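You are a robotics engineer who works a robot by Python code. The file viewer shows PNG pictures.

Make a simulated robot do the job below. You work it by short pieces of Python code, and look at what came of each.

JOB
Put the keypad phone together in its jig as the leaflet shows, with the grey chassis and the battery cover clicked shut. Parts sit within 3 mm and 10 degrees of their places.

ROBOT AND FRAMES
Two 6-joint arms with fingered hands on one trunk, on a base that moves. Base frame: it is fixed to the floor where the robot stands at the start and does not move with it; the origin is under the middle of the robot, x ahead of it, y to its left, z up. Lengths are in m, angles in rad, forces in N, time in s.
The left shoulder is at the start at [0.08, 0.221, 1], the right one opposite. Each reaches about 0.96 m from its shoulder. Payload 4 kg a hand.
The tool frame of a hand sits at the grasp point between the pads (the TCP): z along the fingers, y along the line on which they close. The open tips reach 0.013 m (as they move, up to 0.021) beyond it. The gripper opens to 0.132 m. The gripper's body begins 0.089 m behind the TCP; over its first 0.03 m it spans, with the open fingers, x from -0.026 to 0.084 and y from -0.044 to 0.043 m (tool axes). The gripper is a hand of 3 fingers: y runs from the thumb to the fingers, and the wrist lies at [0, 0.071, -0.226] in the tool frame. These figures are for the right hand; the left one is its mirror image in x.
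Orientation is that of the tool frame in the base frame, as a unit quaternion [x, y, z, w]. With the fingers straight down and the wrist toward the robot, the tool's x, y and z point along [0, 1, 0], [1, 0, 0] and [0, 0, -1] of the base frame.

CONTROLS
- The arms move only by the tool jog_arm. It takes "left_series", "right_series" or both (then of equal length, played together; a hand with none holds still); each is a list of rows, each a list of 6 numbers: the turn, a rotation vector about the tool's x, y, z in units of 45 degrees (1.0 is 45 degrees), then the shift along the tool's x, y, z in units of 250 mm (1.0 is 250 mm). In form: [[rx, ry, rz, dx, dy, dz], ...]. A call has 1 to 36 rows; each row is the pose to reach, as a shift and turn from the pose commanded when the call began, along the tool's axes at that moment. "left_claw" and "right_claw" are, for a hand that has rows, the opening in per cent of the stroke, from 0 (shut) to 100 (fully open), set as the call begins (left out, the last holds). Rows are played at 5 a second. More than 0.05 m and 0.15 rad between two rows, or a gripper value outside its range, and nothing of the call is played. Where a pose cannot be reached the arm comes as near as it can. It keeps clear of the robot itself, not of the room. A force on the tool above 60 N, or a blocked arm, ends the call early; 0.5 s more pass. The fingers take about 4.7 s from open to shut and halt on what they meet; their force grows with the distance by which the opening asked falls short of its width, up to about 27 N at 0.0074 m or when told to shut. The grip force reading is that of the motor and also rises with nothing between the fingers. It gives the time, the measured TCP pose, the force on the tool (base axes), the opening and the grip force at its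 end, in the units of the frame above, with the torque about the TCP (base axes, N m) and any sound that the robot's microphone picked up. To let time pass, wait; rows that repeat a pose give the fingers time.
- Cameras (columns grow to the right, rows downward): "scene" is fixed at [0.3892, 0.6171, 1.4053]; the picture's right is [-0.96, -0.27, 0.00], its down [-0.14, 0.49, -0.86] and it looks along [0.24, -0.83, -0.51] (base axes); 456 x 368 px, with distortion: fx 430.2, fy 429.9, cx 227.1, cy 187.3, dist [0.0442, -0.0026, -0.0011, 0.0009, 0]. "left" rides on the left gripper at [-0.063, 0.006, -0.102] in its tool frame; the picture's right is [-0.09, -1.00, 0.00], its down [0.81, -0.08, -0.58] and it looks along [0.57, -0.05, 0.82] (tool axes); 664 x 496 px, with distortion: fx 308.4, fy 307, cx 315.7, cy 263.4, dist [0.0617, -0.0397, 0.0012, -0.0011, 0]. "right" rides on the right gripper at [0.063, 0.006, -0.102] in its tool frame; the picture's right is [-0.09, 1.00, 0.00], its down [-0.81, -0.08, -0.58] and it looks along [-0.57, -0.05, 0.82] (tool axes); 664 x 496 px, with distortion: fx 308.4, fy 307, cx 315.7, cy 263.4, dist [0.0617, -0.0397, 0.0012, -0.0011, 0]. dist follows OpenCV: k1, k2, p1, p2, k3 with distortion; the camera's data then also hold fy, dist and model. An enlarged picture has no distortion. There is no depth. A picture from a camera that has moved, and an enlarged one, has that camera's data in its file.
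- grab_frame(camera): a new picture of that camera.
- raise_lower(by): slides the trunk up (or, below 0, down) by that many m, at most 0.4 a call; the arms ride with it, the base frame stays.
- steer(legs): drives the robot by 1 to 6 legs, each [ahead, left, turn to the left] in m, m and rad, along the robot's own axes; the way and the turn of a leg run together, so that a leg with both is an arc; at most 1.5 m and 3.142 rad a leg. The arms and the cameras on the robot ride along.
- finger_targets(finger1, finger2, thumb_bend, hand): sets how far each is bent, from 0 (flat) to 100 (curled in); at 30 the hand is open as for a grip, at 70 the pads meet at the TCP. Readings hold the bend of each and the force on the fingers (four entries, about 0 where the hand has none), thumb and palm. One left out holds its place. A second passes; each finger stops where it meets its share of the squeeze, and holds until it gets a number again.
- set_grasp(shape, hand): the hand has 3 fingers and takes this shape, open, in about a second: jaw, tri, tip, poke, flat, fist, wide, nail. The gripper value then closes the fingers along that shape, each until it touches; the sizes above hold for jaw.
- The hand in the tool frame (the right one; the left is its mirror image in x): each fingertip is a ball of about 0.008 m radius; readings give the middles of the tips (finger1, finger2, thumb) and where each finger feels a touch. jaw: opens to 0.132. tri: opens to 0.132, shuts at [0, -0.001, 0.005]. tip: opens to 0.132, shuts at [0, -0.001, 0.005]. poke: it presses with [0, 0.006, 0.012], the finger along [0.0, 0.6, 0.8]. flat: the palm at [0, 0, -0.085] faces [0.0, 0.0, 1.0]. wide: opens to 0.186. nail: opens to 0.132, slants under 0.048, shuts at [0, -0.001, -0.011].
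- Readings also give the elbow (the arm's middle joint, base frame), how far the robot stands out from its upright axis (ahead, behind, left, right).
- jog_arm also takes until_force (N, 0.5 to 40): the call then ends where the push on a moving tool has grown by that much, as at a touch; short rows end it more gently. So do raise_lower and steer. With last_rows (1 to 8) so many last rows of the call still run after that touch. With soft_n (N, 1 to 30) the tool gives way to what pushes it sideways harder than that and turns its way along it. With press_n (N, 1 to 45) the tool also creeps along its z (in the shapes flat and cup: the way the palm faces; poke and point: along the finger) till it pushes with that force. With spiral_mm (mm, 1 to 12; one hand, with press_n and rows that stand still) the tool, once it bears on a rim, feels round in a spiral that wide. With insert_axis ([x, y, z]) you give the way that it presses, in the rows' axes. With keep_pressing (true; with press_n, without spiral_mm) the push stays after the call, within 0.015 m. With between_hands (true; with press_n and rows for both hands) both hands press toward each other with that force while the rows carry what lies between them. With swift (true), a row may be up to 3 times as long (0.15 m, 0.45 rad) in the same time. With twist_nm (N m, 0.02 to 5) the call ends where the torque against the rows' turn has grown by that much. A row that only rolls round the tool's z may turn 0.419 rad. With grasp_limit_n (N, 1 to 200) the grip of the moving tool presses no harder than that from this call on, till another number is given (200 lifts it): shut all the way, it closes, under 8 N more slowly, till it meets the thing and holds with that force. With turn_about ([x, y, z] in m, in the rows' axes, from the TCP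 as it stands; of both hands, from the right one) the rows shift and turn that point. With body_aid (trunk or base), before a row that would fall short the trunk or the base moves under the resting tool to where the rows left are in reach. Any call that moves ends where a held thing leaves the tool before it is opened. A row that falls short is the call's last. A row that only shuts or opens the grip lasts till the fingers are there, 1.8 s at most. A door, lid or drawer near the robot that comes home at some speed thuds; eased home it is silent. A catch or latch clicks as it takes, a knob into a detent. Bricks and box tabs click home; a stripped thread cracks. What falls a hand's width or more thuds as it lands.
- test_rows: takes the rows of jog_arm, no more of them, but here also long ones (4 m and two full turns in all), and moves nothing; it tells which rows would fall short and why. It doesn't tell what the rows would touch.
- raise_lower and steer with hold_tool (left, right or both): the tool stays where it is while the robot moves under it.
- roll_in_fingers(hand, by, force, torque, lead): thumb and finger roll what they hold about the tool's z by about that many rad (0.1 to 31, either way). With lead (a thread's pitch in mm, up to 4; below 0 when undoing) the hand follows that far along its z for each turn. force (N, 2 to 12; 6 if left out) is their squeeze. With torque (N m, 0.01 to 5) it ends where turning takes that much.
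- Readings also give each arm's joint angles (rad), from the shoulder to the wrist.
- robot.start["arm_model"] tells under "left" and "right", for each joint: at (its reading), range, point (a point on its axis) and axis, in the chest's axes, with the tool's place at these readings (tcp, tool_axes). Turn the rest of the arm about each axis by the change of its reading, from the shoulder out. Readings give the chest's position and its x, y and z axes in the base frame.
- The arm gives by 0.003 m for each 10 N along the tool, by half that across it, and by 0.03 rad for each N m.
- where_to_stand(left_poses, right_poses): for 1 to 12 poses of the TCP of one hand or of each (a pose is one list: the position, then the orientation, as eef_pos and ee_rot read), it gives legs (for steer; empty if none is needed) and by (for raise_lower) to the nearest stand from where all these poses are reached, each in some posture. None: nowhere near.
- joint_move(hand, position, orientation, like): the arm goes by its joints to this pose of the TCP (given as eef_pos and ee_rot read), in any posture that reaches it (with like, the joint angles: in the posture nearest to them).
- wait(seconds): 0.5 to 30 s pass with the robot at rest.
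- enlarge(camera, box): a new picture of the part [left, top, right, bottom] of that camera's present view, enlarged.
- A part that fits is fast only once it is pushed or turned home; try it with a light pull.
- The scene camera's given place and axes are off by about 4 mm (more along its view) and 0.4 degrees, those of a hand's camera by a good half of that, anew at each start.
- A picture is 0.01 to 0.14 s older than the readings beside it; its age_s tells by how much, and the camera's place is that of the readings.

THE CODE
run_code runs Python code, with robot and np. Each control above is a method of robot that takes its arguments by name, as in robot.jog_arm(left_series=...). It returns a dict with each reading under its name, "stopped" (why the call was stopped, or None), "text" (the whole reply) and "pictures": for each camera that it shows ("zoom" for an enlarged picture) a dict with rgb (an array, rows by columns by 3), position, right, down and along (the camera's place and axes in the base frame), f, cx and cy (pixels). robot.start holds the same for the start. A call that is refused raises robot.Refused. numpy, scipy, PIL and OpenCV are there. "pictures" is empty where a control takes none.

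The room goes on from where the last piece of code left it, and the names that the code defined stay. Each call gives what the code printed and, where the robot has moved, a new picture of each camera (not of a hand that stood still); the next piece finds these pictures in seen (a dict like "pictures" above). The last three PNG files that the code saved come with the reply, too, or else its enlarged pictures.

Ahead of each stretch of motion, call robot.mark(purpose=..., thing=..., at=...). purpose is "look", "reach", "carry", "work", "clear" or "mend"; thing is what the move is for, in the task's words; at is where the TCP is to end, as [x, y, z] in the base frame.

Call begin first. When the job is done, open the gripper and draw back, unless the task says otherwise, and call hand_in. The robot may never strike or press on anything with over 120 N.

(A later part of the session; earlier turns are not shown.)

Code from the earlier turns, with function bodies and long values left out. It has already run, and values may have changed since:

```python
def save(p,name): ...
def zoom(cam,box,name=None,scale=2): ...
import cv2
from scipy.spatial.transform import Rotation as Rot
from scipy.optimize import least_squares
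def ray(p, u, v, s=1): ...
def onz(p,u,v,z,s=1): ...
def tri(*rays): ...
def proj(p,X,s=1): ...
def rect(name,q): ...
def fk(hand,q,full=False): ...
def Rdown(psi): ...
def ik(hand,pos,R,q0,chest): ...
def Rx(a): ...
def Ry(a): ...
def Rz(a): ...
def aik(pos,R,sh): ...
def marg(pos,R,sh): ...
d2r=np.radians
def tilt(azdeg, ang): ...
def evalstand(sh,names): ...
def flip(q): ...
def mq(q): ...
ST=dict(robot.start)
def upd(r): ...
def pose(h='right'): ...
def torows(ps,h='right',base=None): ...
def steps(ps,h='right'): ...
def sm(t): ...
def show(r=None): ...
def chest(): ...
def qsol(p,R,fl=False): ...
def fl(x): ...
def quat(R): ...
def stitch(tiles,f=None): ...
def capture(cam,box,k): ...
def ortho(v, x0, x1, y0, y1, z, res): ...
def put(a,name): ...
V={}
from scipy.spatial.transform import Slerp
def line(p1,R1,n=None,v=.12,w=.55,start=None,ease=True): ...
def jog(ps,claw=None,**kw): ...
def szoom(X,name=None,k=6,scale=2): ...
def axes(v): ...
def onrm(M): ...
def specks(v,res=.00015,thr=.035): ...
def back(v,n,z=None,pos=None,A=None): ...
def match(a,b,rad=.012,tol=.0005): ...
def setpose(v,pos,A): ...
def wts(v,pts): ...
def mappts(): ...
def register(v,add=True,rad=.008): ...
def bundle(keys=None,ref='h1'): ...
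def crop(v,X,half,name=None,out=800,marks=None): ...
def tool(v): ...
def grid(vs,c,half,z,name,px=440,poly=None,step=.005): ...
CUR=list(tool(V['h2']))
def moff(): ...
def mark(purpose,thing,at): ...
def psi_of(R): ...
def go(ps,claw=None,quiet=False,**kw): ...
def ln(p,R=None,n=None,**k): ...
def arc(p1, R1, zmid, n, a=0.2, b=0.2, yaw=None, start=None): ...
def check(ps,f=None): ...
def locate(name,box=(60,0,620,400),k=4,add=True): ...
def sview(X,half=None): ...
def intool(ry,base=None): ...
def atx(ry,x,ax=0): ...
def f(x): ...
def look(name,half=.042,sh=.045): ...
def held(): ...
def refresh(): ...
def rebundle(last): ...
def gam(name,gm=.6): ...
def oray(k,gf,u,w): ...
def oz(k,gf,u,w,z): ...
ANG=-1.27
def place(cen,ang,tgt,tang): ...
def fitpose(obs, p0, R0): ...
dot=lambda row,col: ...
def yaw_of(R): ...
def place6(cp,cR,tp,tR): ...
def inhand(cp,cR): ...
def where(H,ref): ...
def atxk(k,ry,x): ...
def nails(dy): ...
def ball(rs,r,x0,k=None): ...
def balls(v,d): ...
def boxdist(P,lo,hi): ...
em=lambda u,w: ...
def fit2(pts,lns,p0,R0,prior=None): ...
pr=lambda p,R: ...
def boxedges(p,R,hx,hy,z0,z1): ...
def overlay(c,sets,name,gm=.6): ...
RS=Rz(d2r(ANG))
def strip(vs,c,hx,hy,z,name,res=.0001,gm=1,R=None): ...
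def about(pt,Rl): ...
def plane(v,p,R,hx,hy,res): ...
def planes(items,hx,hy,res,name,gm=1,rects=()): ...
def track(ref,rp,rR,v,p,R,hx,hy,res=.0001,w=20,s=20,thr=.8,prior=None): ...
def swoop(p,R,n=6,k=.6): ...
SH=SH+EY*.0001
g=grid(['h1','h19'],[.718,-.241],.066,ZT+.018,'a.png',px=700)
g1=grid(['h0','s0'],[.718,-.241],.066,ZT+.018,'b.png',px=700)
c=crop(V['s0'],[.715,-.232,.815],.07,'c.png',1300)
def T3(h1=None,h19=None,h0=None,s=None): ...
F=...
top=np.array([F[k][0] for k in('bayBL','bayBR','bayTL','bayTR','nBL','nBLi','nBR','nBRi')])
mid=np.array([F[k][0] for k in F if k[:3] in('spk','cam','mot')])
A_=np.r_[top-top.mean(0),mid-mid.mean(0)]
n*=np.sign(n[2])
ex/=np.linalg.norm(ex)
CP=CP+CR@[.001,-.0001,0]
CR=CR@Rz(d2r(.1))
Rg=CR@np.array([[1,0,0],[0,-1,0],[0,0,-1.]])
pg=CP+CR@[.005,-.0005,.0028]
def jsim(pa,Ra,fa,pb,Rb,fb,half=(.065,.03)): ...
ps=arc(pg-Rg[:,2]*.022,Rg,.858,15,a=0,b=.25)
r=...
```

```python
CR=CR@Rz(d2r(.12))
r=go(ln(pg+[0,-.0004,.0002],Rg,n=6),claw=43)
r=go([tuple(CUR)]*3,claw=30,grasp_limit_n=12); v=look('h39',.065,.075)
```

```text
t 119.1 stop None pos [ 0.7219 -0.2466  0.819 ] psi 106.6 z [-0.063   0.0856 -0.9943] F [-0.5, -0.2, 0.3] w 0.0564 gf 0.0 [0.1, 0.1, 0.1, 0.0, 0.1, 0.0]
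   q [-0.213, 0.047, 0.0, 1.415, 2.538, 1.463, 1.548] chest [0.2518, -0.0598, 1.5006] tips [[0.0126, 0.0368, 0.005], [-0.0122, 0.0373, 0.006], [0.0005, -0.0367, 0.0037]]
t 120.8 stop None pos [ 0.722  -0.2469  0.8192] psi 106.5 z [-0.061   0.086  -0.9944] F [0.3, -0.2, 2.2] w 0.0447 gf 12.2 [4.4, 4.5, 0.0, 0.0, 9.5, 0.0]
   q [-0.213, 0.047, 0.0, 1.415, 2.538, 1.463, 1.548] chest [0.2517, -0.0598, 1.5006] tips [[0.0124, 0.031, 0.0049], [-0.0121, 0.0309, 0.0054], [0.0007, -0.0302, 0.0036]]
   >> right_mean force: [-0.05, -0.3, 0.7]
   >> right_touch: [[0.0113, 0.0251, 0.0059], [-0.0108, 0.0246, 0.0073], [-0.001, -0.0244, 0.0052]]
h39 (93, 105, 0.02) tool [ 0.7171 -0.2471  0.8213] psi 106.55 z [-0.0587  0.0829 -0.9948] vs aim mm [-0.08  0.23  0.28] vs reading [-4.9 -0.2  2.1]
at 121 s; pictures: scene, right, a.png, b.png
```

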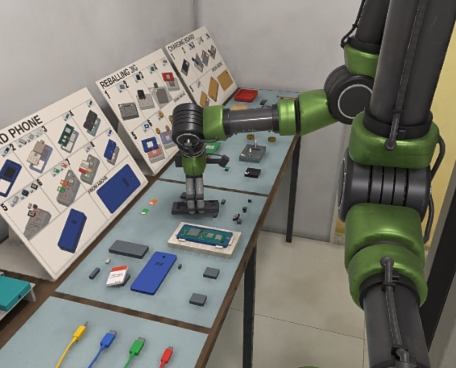

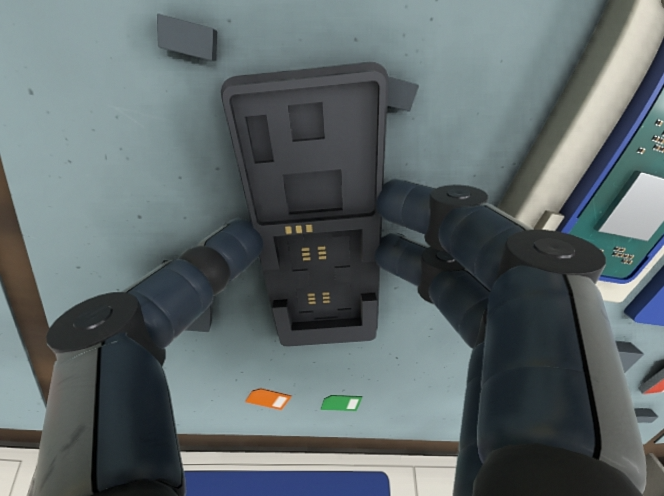

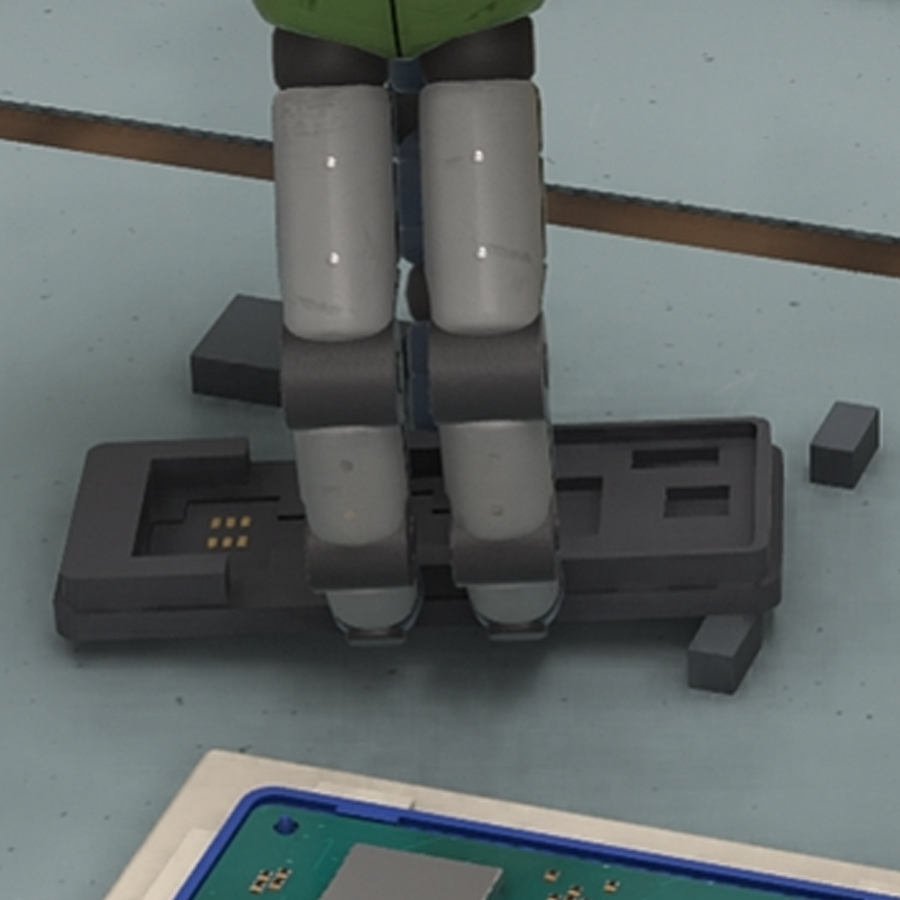

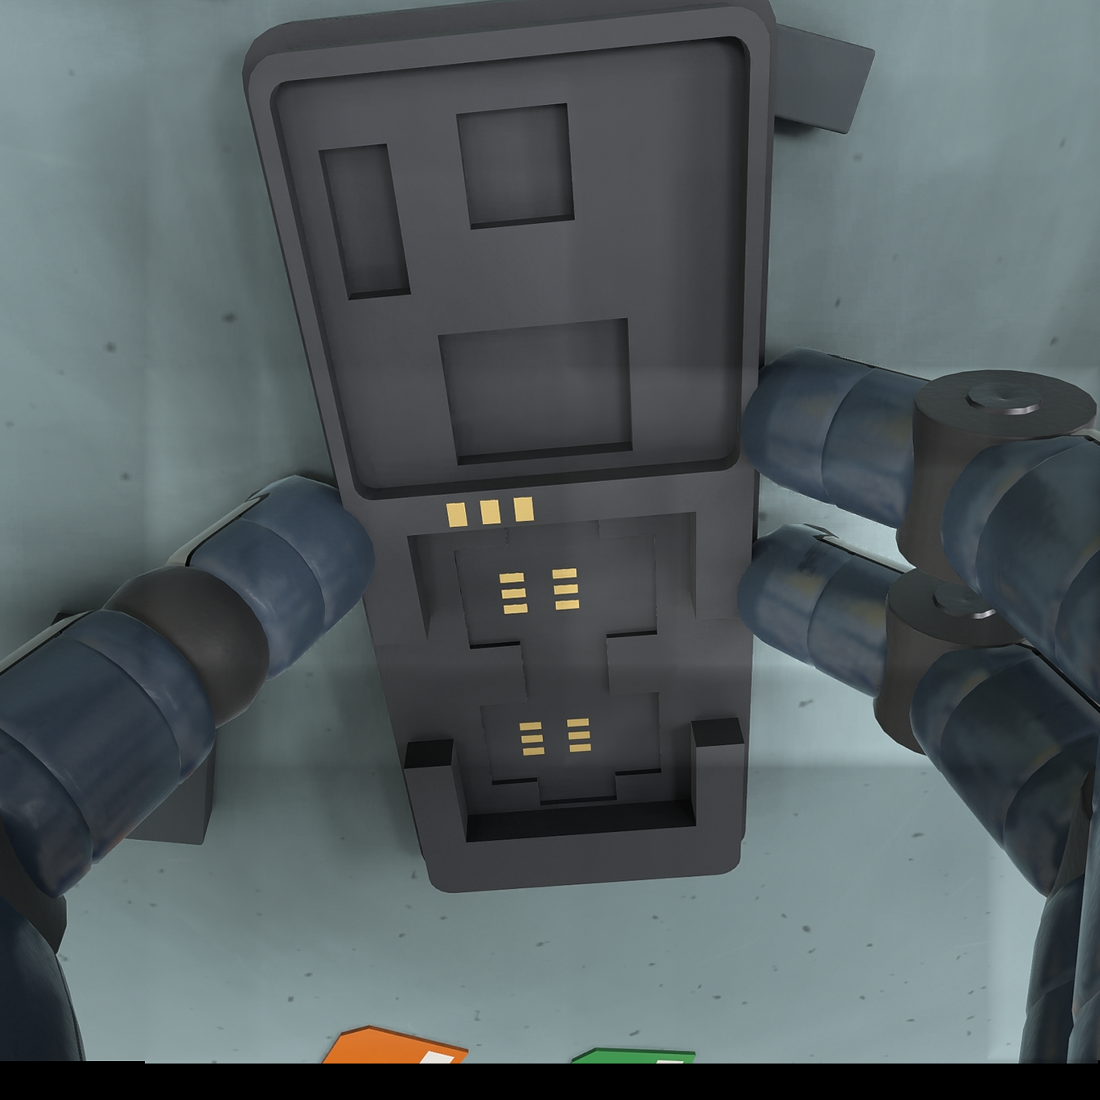

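```python
from scipy.interpolate import PchipInterpolator
def wrist_path(start,q0,pb,Rb,qb,pmid,via=(1.57,1.57),dmax=.135):
    off=start[0]-fk('right',q0)[0]; dR=start[1]@onrm(fk('right',q0)[1]).T
    ts=np.linspace(0,1,121); t0=abs(q0[5])/(abs(q0[5])+abs(qb[5]))
    w=PchipInterpolator([0,t0,1],[q0[4:],[via[0],0,via[1]],qb[4:]]); x=np.array(q0)[[0,1,3]]; out=[];qs=[]
    for t in ts:
        P_=(1-t)**2*start[0]+2*t*(1-t)*(2*np.array(pmid)-.5*(start[0]+pb))+t*t*np.array(pb)
        mk=lambda x:np.r_[x[0],x[1],0,x[2],w(t)]
        x=least_squares(lambda x:fk('right',mk(x))[0]+off-P_,x).x; qs.append(mk(x)); out.append((P_,dR@onrm(fk('right',mk(x))[1])))
    e=Rot.from_matrix(Rb@out[-1][1].T).as_rotvec(); out=[(p,Rot.from_rotvec(e*sm((t-.7)/.3)).as_matrix()@R) for (p,R),t in zip(out,ts)]
    return out,np.array(qs)
def resample(path,n,ramp=.12):
    d=np.r_[0,np.cumsum([np.hypot(np.linalg.norm(a[0]-b[0])*6,Rot.from_matrix(a[1].T@b[1]).magnitude()) for a,b in zip(path,path[1:])])+1e-9*np.arange(1,len(path))]
    t=(np.arange(n)+.5)/n; vel=np.minimum(1,np.minimum(t,1-t)/ramp); s=np.minimum(np.cumsum(vel)/vel.sum()*d[-1],d[-1])
    sl=Slerp(d,Rot.from_matrix([R for p,R in path])); Pp=np.array([p for p,R in path])
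    return [(np.array([np.interp(x,d,Pp[:,i]) for i in range(3)]),sl(x).as_matrix()) for x in s]
H=inhand(CP,CR)
pb,Rb=place6(CP,CR,SH+[0,0,.032],RS)
pa=CUR[0]+[0,0,.028]; qn=np.array(ST['right_joint angles']); qa=qn+qsol(pa,CUR[1],True)-qsol(CUR[0],CUR[1],True)
for via in ((1.57,1.57),(1.57,1.3),(1.8,1.4),(1.3,1.7)):
    path,qs=wrist_path((pa,CUR[1]),qa,pb,Rb,qsol(pb,Rb,False),[.735,-.19,.885],via)
    print(via,'rot',sum(Rot.from_matrix(a[1].T@b[1]).magnitude() for a,b in zip(path,path[1:])),'tilt',max(np.degrees(np.arccos(min(1,-R[2,2]))) for p,R in path))
path,qs=wrist_path((pa,CUR[1]),qa,pb,Rb,qsol(pb,Rb,False),[.735,-.19,.885])
for (p,R),q in list(zip(path,qs))[::12]: print(p,'psi %.0f tilt %.0f'%(psi_of(R),np.degrees(np.arccos(min(1,-R[2,2])))),'low %.3f'%(p[2]-abs(R[2,0])*.065-abs(R[2,1])*.035-.014),q)
ps=resample([tuple(CUR)]+path,32); check(ps)
```

```text
(1.57, 1.57) rot 3.16496974071462 tilt 36.97128679659923
(1.57, 1.3) rot 3.219220260892506 tilt 39.04063696889076
(1.8, 1.4) rot 3.180896956025163 tilt 37.75233918769833
(1.3, 1.7) rot 3.188861611207793 tilt 38.42530068344775
[ 0.7171 -0.2471  0.8493] psi 107 tilt 6 low 0.830 [-0.213   0.0333  0.      1.5135  2.5415  1.5328  1.4997]
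[ 0.7279 -0.2362  0.8616] psi 124 tilt 11 low 0.834 [-0.3215 -0.1148  0.      1.6544  2.356   1.24    1.5032]
[ 0.7351 -0.2251  0.8713] psi 139 tilt 22 low 0.833 [-0.3777 -0.2203  0.      1.7022  2.1704  0.9472  1.513 ]
[ 0.7387 -0.2136  0.8784] psi 155 tilt 30 low 0.836 [-0.3767 -0.295   0.      1.7119  1.9849  0.6544  1.5275]
[ 0.7387 -0.202   0.883 ] psi 172 tilt 35 low 0.842 [-0.3274 -0.3427  0.      1.71    1.7993  0.3616  1.5453]
[ 0.735 -0.19   0.885] psi -171 tilt 37 low 0.849 [-0.249  -0.3669  0.      1.711   1.6136  0.0688  1.5652]
[ 0.7277 -0.1778  0.8845] psi -154 tilt 36 low 0.845 [-0.165  -0.3697  0.      1.7206  1.4279 -0.224   1.5891]
[ 0.7168 -0.1653  0.8814] psi -137 tilt 32 low 0.840 [-0.1002 -0.3493  0.      1.7368  1.2422 -0.5168  1.6231]
[ 0.7023 -0.1525  0.8757] psi -122 tilt 25 low 0.837 [-0.0809 -0.3008  0.      1.749   1.0564 -0.8097  1.6658]
[ 0.6842 -0.1395  0.8675] psi -107 tilt 15 low 0.837 [-0.1275 -0.2183  0.      1.7357  0.8706 -1.1025  1.7148]
[ 0.6624 -0.1261  0.8568] psi -91 tilt 0 low 0.843 [-0.2466 -0.0946  0.      1.6559  0.6847 -1.3953  1.7684]
step 0.014 0.121 margins [0.33, 0.41, 0.65, 0.83, 0.78, 0.79, 0.69, 0.47, 0.41] [-0.2445 -0.1008  0.      1.6594 -2.4569  1.3953 -1.3732]
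every row is in reach
at 121 s; pictures: scene
```

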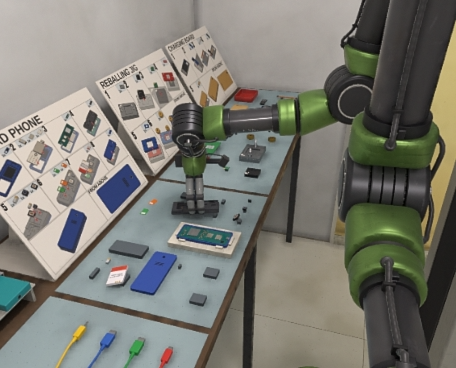

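```python
mark('carry','grey chassis',pb-[0,0,.022])
r=go(ln(pa,None,n=5))
if ST['right_finger forces'][4]>6 and not r['stopped']:
    path,qs=wrist_path(tuple(CUR),np.array(ST['right_joint angles']),pb,Rb,qsol(pb,Rb,False),[.735,-.19,.893])
    ps=resample(path,32)
    if check(ps): r=go(ps)
v=look('h40',.07,.075); where(H,SH)
```

```text
t 122.5 stop None pos [ 0.7211 -0.2466  0.8467] psi 106.5 z [-0.061   0.086  -0.9944] F [-0.1, -0.2, -0.9] w 0.0447 gf 12.0 [5.6, 5.5, 0.0, 0.0, 11.3, 0.1]
   q [-0.211, 0.033, 0.0, 1.513, 2.541, 1.531, 1.497] chest [0.2518, -0.0598, 1.5006] tips [[0.0124, 0.031, 0.0049], [-0.0121, 0.0309, 0.0054], [0.0007, -0.0302, 0.0036]]
   >> right_touch: [[0.0119, 0.0246, 0.0054], [-0.0123, 0.0245, 0.0054], [0.0005, -0.0241, 0.0052]]
step 0.008 0.115 margins [0.33, 0.48, 0.72, 0.81, 0.76, 0.79, 0.68, 0.46, 0.41] [-0.2446 -0.101   0.      1.6596 -2.4569  1.3952 -1.3732]
every row is in reach
t 129.3 stop None pos [ 0.6671 -0.1258  0.8578] psi -91.3 z [-0.0019  0.01   -0.9999] F [0.4, -0.9, -0.7] w 0.0447 gf 12.4 [5.7, 5.6, 0.1, 0.0, 11.4, 0.0]
   q [-0.241, -0.094, 0.0, 1.658, 0.693, -1.396, 1.766] chest [0.2516, -0.0596, 1.5006] tips [[0.012, 0.0296, 0.0047], [-0.0119, 0.0305, 0.0056], [0.0007, -0.0302, 0.0036]]
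   >> right_touch: [[0.0121, 0.0257, 0.0058], [-0.0124, 0.0248, 0.0057], [0.0, -0.0235, 0.0046]]
h40 (69, 89, 0.022) tool [ 0.6636 -0.1268  0.858 ] psi -91.28 z [-0.0017  0.0124 -0.9999] vs aim mm [ 1.16 -0.7   1.25] vs reading [-3.5 -1.   0.2]
part off mm [ 1.17 -0.62 33.27] yaw off -0.20 normal [ 0.0017 -0.0096  1.    ]
at 129 s; pictures: scene, right, a.png, b.png
```

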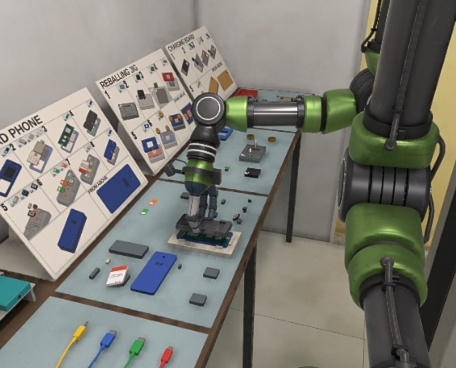

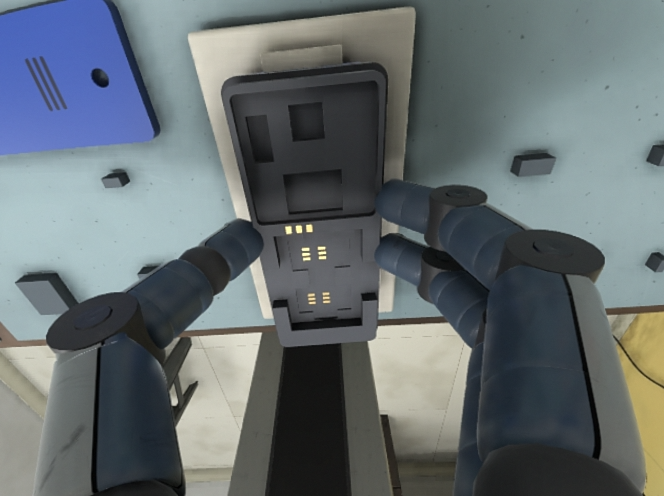

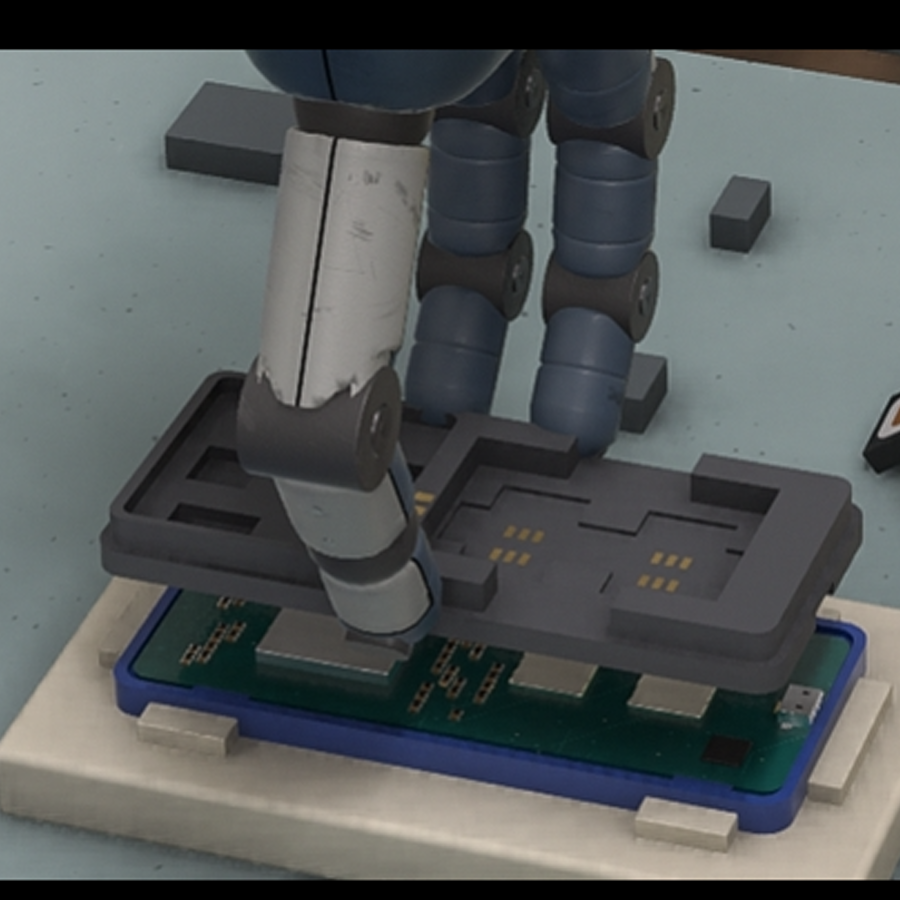

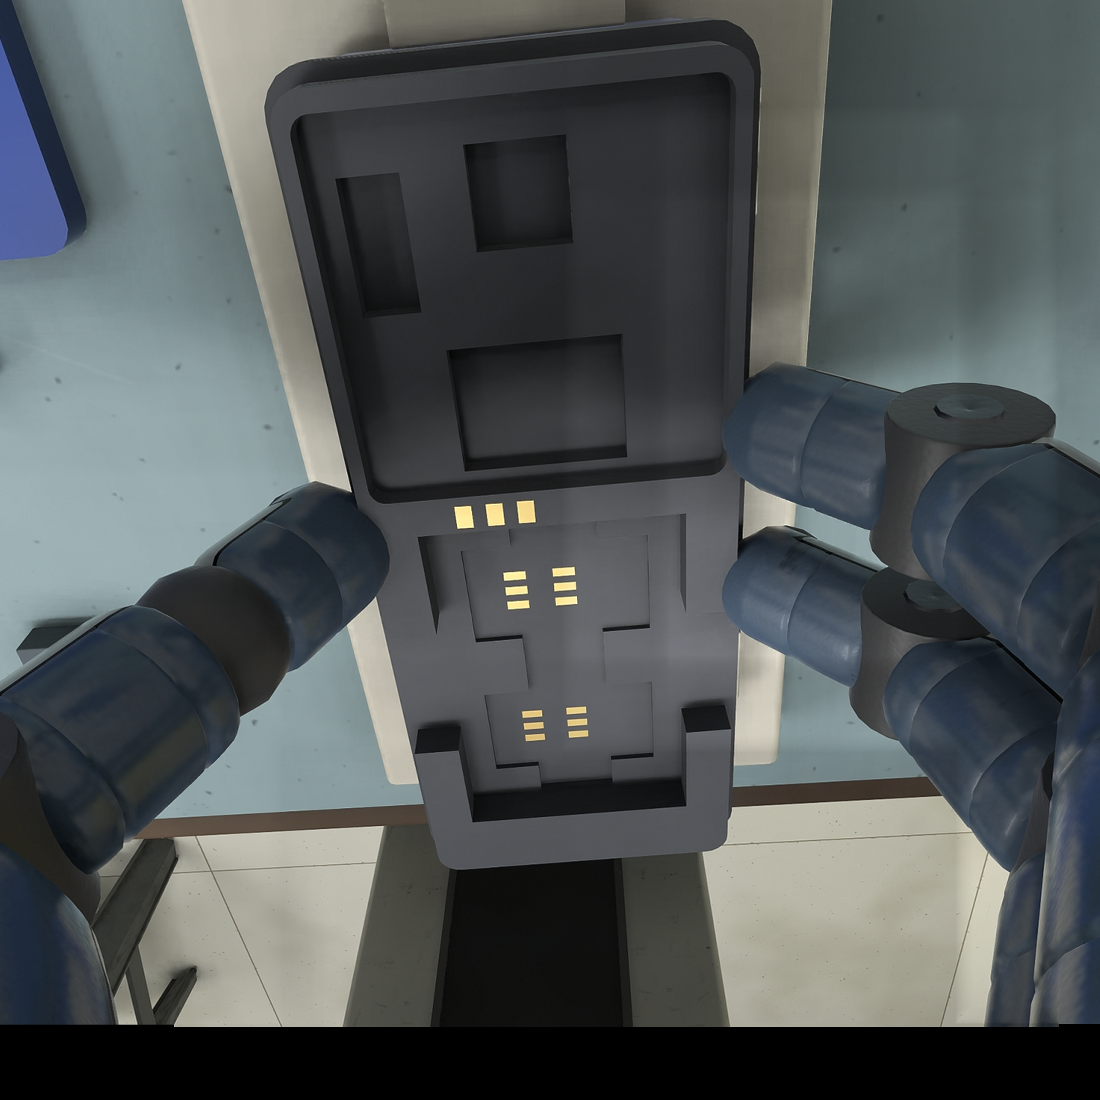

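```python
def onplane(c,u,w,p,R,z=0):
    o,d=ray(c,u,w); o=R.T@(o-p); d=R.T@d; return o+d*(z-o[2])/d[2]
c38=V['h38']['ch']
P38=[(467,88),(560,78),(568,179),(479,188),(351,120),(408,114),(429,245),(375,250),(452,281),(614,265),(620,384),(469,397),(425,460),(677,438),(683,734),(478,748),(423,678),(464,675),(682,657),(724,655)]
CM=np.array([onplane(c38,*q,CP,CR,-.0034 if i<12 else 0) for i,q in enumerate(P38)]); print(np.round(CM*1e3,2).tolist())
P40=[(464,144),(566,135),(573,243),(477,251),(336,178),(399,173),(421,313),(363,317),(447,350),(622,334),(627,457),(464,471),(418,536),(686,514),(686,806),(472,822),(415,754),(459,752),(685,732),(732,729)]
v=V['h40']; cp,cR=fit2([(m,ray(v['ch'],*q)) for m,q in zip(CM,P40)],[],*where(H,SH)); H=inhand(cp,cR); where(H,SH)
def chassis_edges(p,R): return [boxedges(p,R,.05825,.02425,0,0),boxedges(p,R,.06,.026,-.0058,-.011),boxedges(SH,RS,.06,.026,.0015,.0015)]
p,R=place6(cp,cR,SH+[0,0,.0175],RS); p+=np.array([.0004,-.0002,0]); R=Slerp([0,1],Rot.from_matrix([CUR[1],R]))(.8).as_matrix()
r=go(swoop(p,R,7)); v=look('h41',.07,.075); cp,cR=where(H,SH)
v['sv']=sview(SH,42); c=crop(v['sv'],SH,.068,None,1400); overlay(c,chassis_edges(cp,cR),'a.png')
```

```text
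[[51.3, 5.46, -3.4], [51.27, -5.29, -3.4], [40.42, -5.3, -3.4], [40.46, 5.55, -3.4], [49.31, 19.47, -3.4], [49.29, 12.71, -3.4], [34.43, 12.69, -3.4], [34.48, 19.55, -3.4], [29.74, 10.49, -3.4], [29.74, -10.24, -3.4], [13.88, -10.14, -3.4], [14.01, 10.53, -3.4], [6.83, 17.48, 0.0], [6.79, -17.35, 0.0], [-47.15, -17.19, 0.0], [-47.02, 17.44, 0.0], [-31.19, 24.19, 0.0], [-31.21, 17.54, 0.0], [-30.91, -17.33, 0.0], [-31.14, -23.94, 0.0]]
part off mm [ 1.17 -0.62 33.27] yaw off -0.20 normal [ 0.0017 -0.0096  1.    ]
pose [ 0.6585 -0.1271  0.8547] yaw -1.54 normal [-0.0026 -0.0332  0.9994] res [0.03 0.08 0.06 0.11 0.03 0.1  0.13 0.03 0.03 0.03 0.12 0.11 0.13 0.07 0.1  0.15 0.11 0.14 0.21 0.31] [] sd [0.03 0.01 0.06 0.08 0.07 0.02]
part off mm [ 1.19 -1.44 33.24] yaw off -0.27 normal [-0.0026 -0.0332  0.9994]
t 131.0 stop None pos [ 0.6654 -0.1244  0.8408] psi -91.0 z [-0.0061 -0.0159 -0.9999] F [-0.1, 0.0, 0.7] w 0.0447 gf 12.4 [5.6, 5.6, 0.1, 0.1, 11.4, 0.1]
   q [-0.264, -0.086, 0.0, 1.607, 0.67, -1.36, 1.763] chest [0.2515, -0.0597, 1.5006] tips [[0.012, 0.0296, 0.0047], [-0.0119, 0.0305, 0.0056], [0.0007, -0.0302, 0.0036]]
   >> right_touch: [[0.0114, 0.0244, 0.0065], [-0.0118, 0.0245, 0.0062], [-0.0008, -0.0237, 0.0049]]
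h41 (61, 71, 0.021) tool [ 0.6617 -0.1248  0.8423] psi -91.14 z [-0.0062 -0.0139 -0.9999] vs aim mm [-1.11  0.6   0.01] vs reading [-3.7 -0.4  1.5]
part off mm [-0.73  0.41 17.52] yaw off -0.12 normal [ 0.002  -0.0069  1.    ]
at 131 s; pictures: scene, right, b.png, a.png
```

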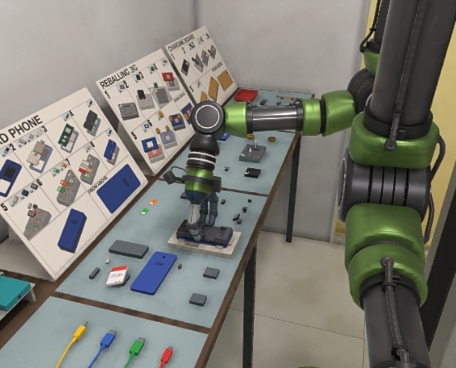

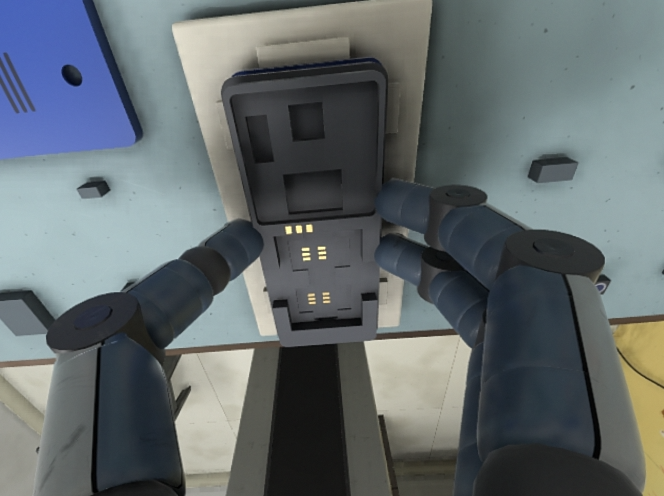

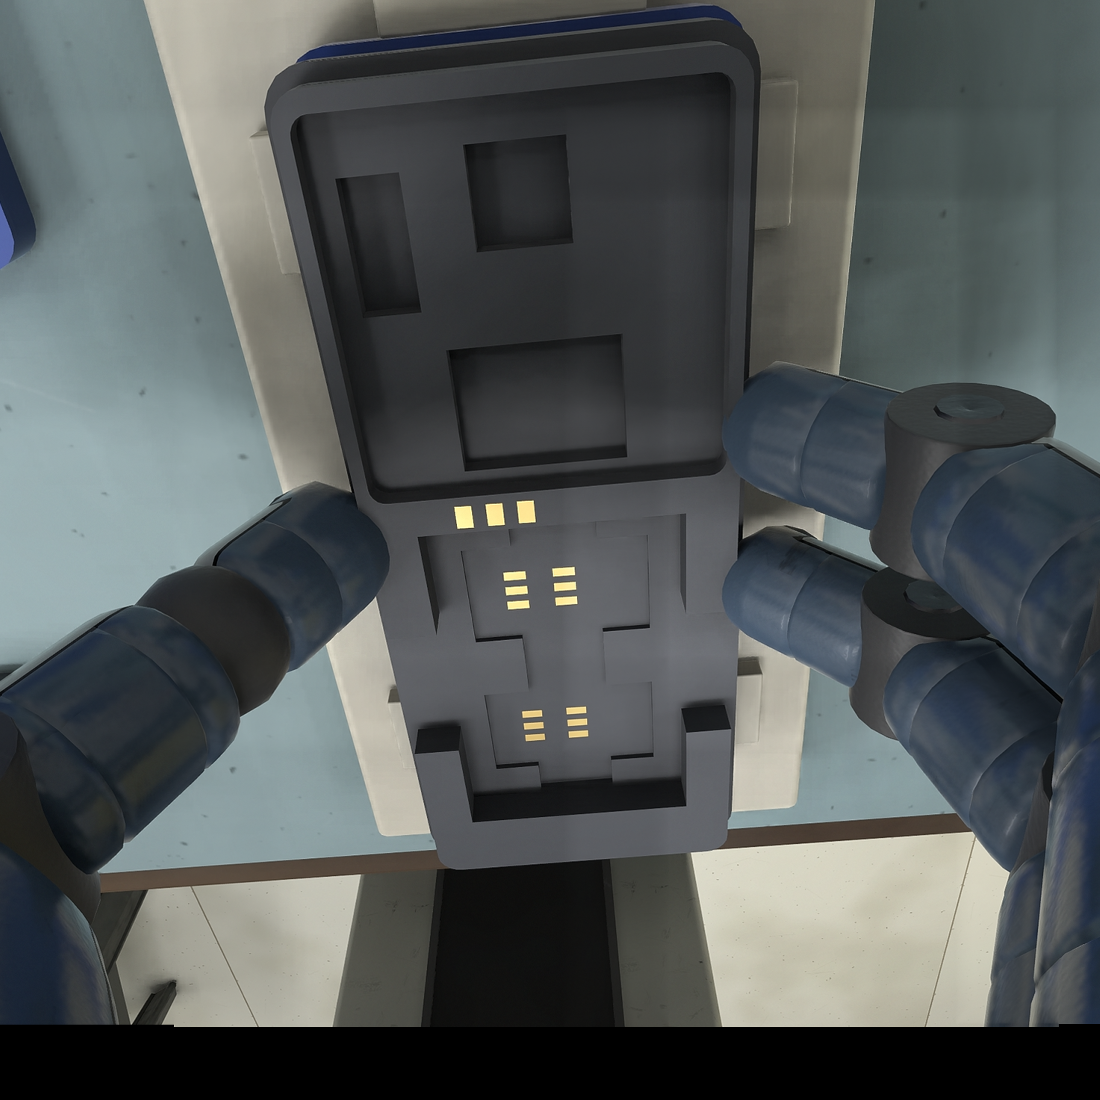

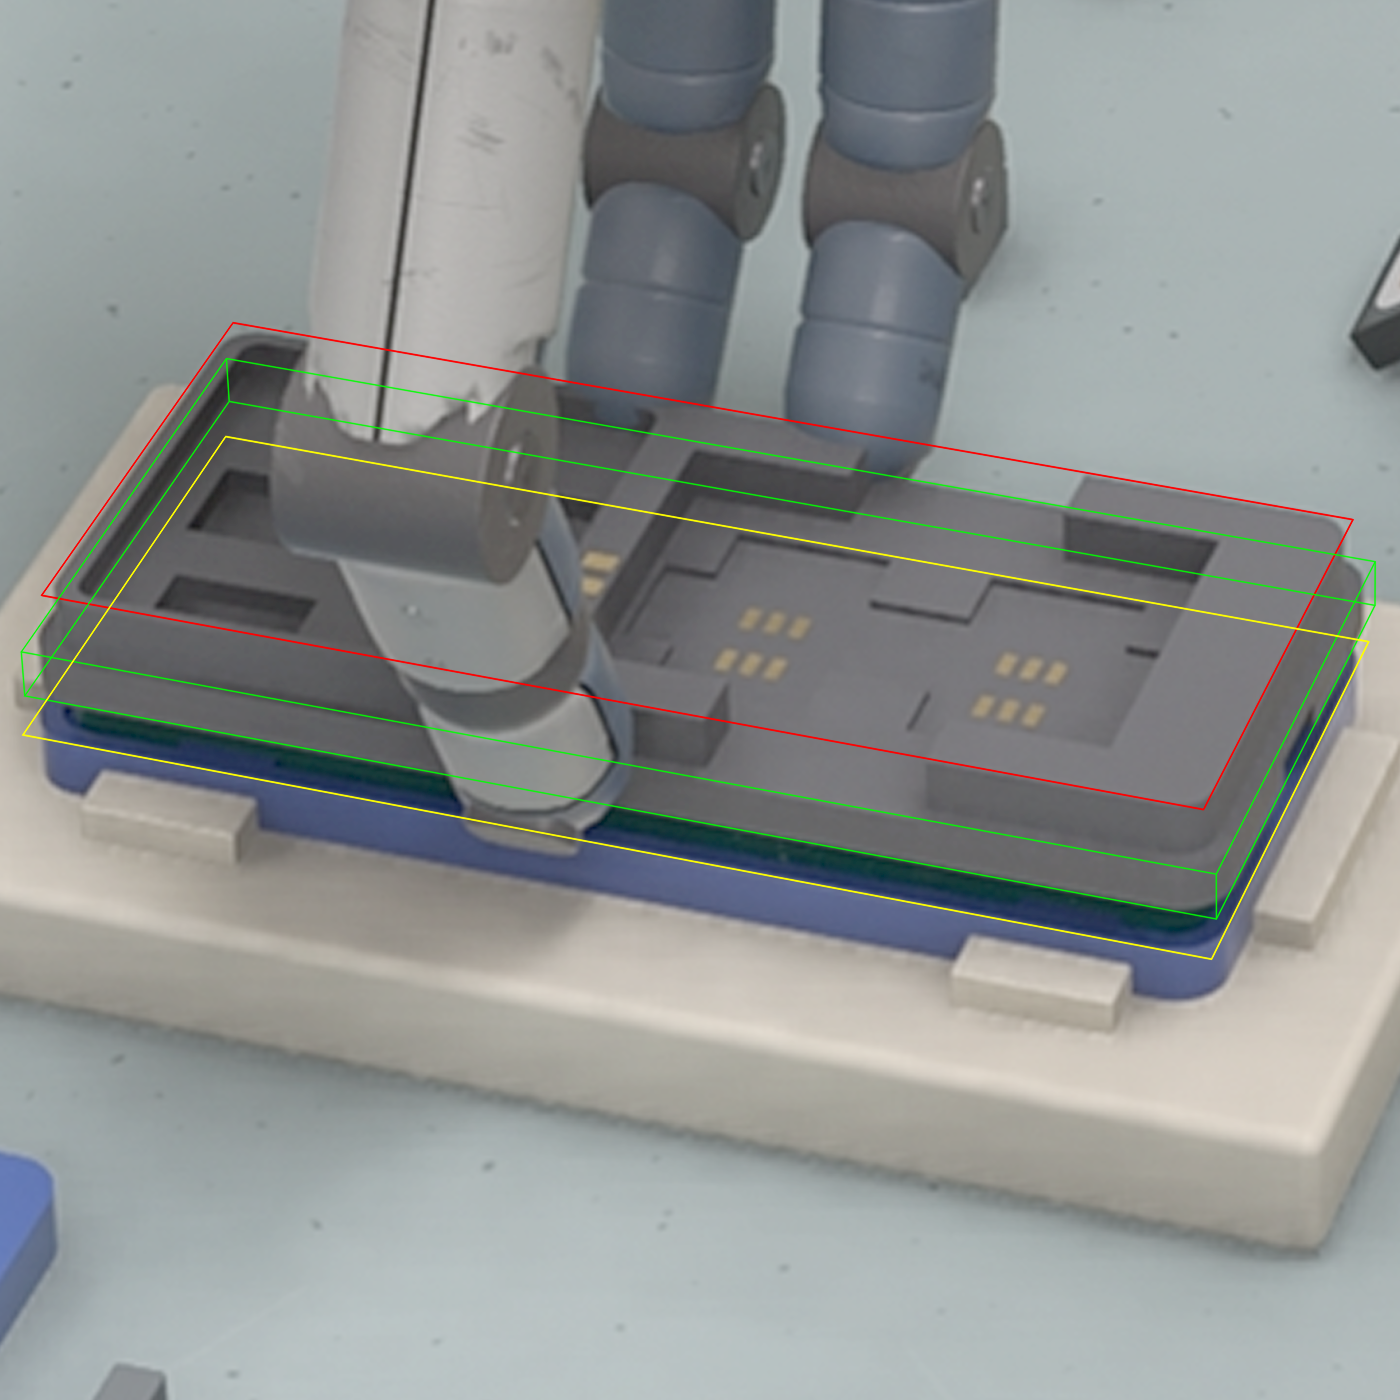

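```python
def nudge(ref,dz,gain=.8,n=4,yaw0=0,**kw):
    p=CUR[0]+CUR[1]@H[0]; R=CUR[1]@H[1]; e=np.array(ref)-p; ey=(ANG+yaw0-yaw_of(R)+180)%360-180
    t=p+np.array([e[0]*gain,e[1]*gain,e[2]+dz]); return go(swoop(*place(p,0,t,ey*gain),n),**kw)
r=nudge(SH,.0145); v=look('h42',.07,.075); cp,cR=where(H,SH)
```

```text
t 132.3 stop None pos [ 0.6663 -0.1242  0.8377] psi -90.7 z [-0.0041 -0.018  -0.9998] F [0.1, 0.1, -0.4] w 0.0438 gf 11.6 [5.7, 5.4, 0.1, 0.0, 11.4, 0.0]
   q [-0.26, -0.082, 0.0, 1.595, 0.672, -1.358, 1.749] chest [0.2515, -0.0597, 1.5006] tips [[0.012, 0.0296, 0.0047], [-0.0119, 0.0305, 0.0056], [0.0003, -0.0314, 0.0039]]
   >> right_touch: [[0.0123, 0.0241, 0.0064], [-0.012, 0.0256, 0.0061], [0.0007, -0.0256, 0.0043]]
h42 (63, 82, 0.022) tool [ 0.6627 -0.1258  0.8392] psi -90.76 z [-0.0059 -0.0144 -0.9999] vs aim mm [ 0.35 -0.59 -0.07] vs reading [-3.6 -1.6  1.5]
part off mm [ 0.22 -0.52 14.43] yaw off 0.26 normal [ 0.0018 -0.0065  1.    ]
at 132 s; pictures: scene, right, a.png, b.png
```

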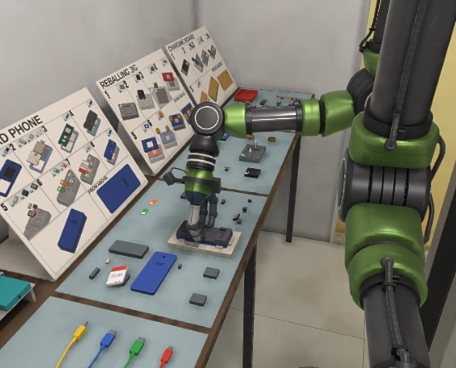

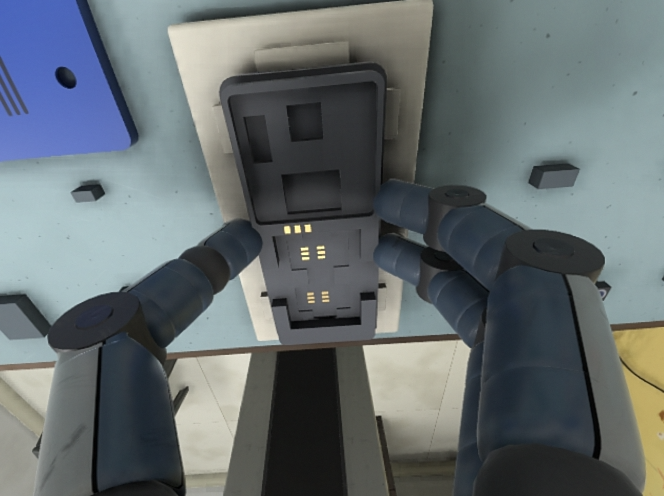

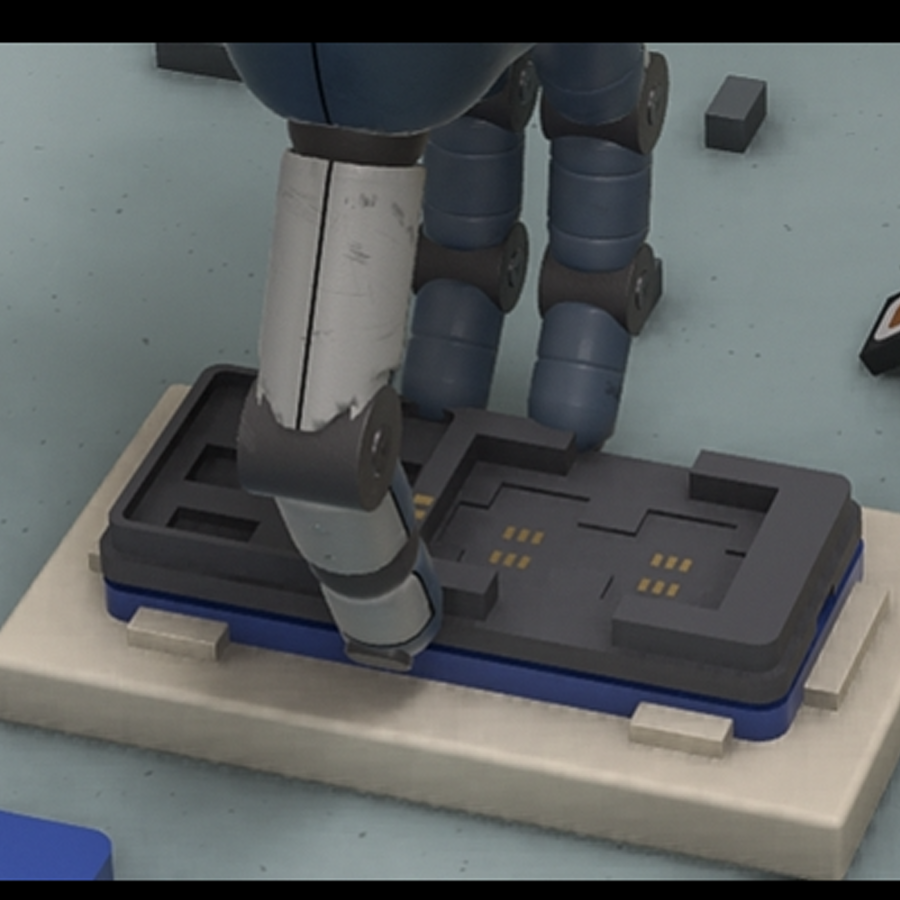

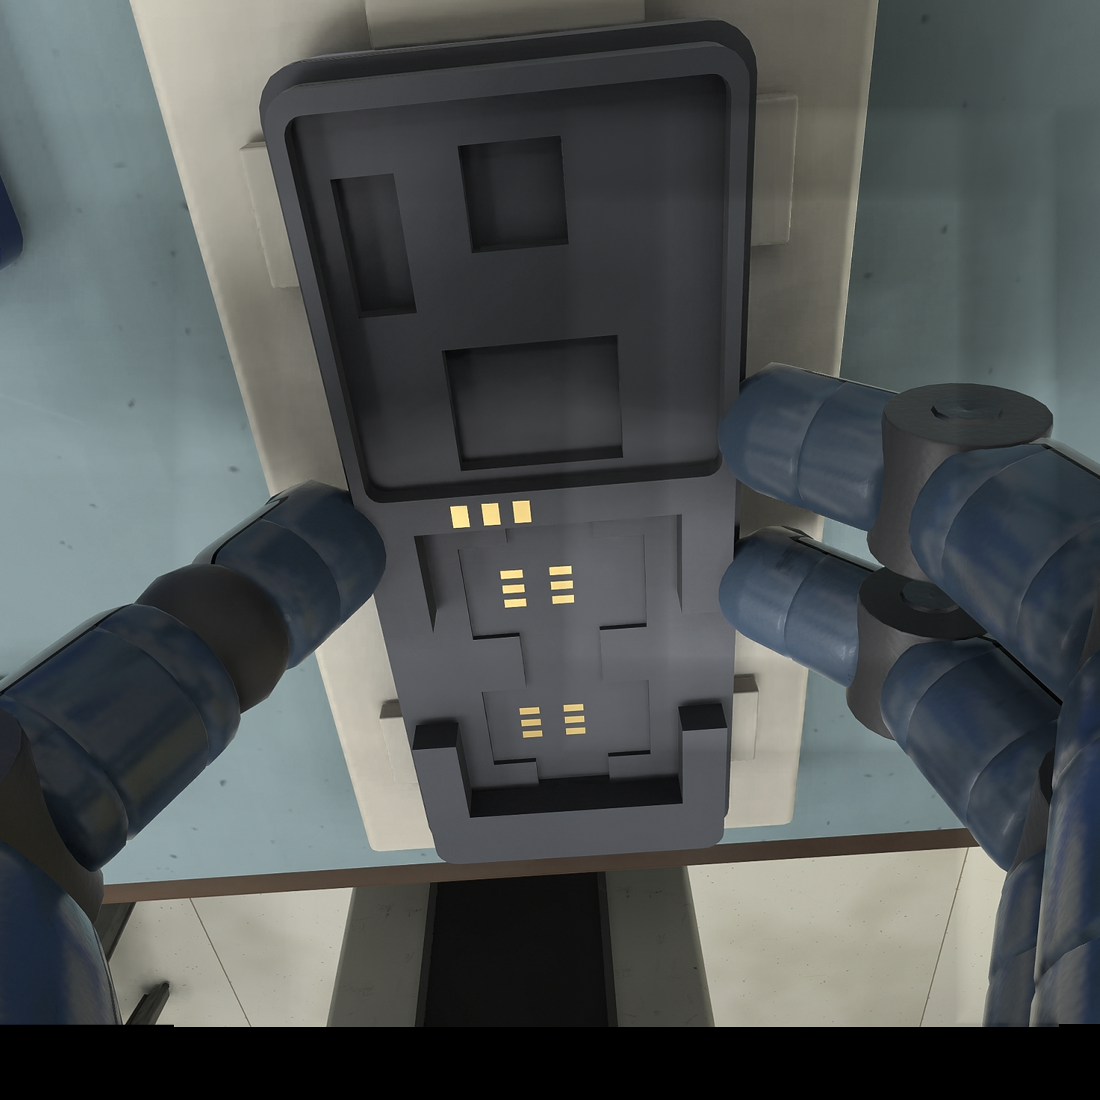

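```python
def refit(ref,rp,rR,M,v,p,R,w=.0016,s=.0014,res=.00008,thr=.6):
    gr=lambda im:(lambda g:np.hypot(cv2.Sobel(g,cv2.CV_32F,1,0),cv2.Sobel(g,cv2.CV_32F,0,1))**.5)(cv2.GaussianBlur(np.log(im.astype(np.float32).sum(2)+20),(0,0),1.3))
    for it in range(2):
        obs=[]
        for m in M:
            A_=gr(plane(ref,rp+rR@m,rR,w,w,res)); B_=gr(plane(v,p+R@m,R,w+s,w+s,res)); c=cv2.matchTemplate(B_,A_,cv2.TM_CCOEFF_NORMED); i,j=np.unravel_index(c.argmax(),c.shape)
            if c[i,j]<thr or min(i,j)<1 or i>=c.shape[0]-1 or j>=c.shape[1]-1: continue
            di=i+.5*(c[i-1,j]-c[i+1,j])/(c[i-1,j]-2*c[i,j]+c[i+1,j]); dj=j+.5*(c[i,j-1]-c[i,j+1])/(c[i,j-1]-2*c[i,j]+c[i,j+1])
            d=p+R@(m+[s-di*res,s-dj*res,0])-v['position']; obs.append((m,d/np.linalg.norm(d)))
        Mm=np.array([o[0] for o in obs]); D=np.array([o[1] for o in obs]); p0,R0=p,R
        f=lambda x:np.cross(p0+x[:3]+Mm@(Rot.from_rotvec(x[3:]).as_matrix()@R0).T-v['position'],D).ravel()/6e-5
        so=least_squares(f,np.zeros(6),x_scale=1e-3); so=least_squares(f,so.x,x_scale=1e-3,loss='cauchy'); p=p0+so.x[:3]; R=Rot.from_rotvec(so.x[3:]).as_matrix()@R0
    print('refit n',len(obs),'res %.3f'%(np.median(abs(so.fun))*.06),'off',np.round((p-SH)@RS*1e3,2),'yaw %.2f'%(yaw_of(R)-ANG),R[:,2]); return p,R
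t41=tool(V['h41']); C41=(t41[0]+t41[1]@H[0],t41[1]@H[1])
cp,cR=refit(V['h41'],*C41,CM,V['h42'],cp,cR); H=inhand(cp,cR)
v=V['h42']; v['sv']=sview(SH,42); c=crop(v['sv'],SH,.068,None,1400); overlay(c,[],'a.png')
```

```text
refit n 20 res 0.005 off [ 0.19 -0.   14.18] yaw 0.33 [-0.011   0.0077  0.9999]
at 132 s; pictures: a.png
```

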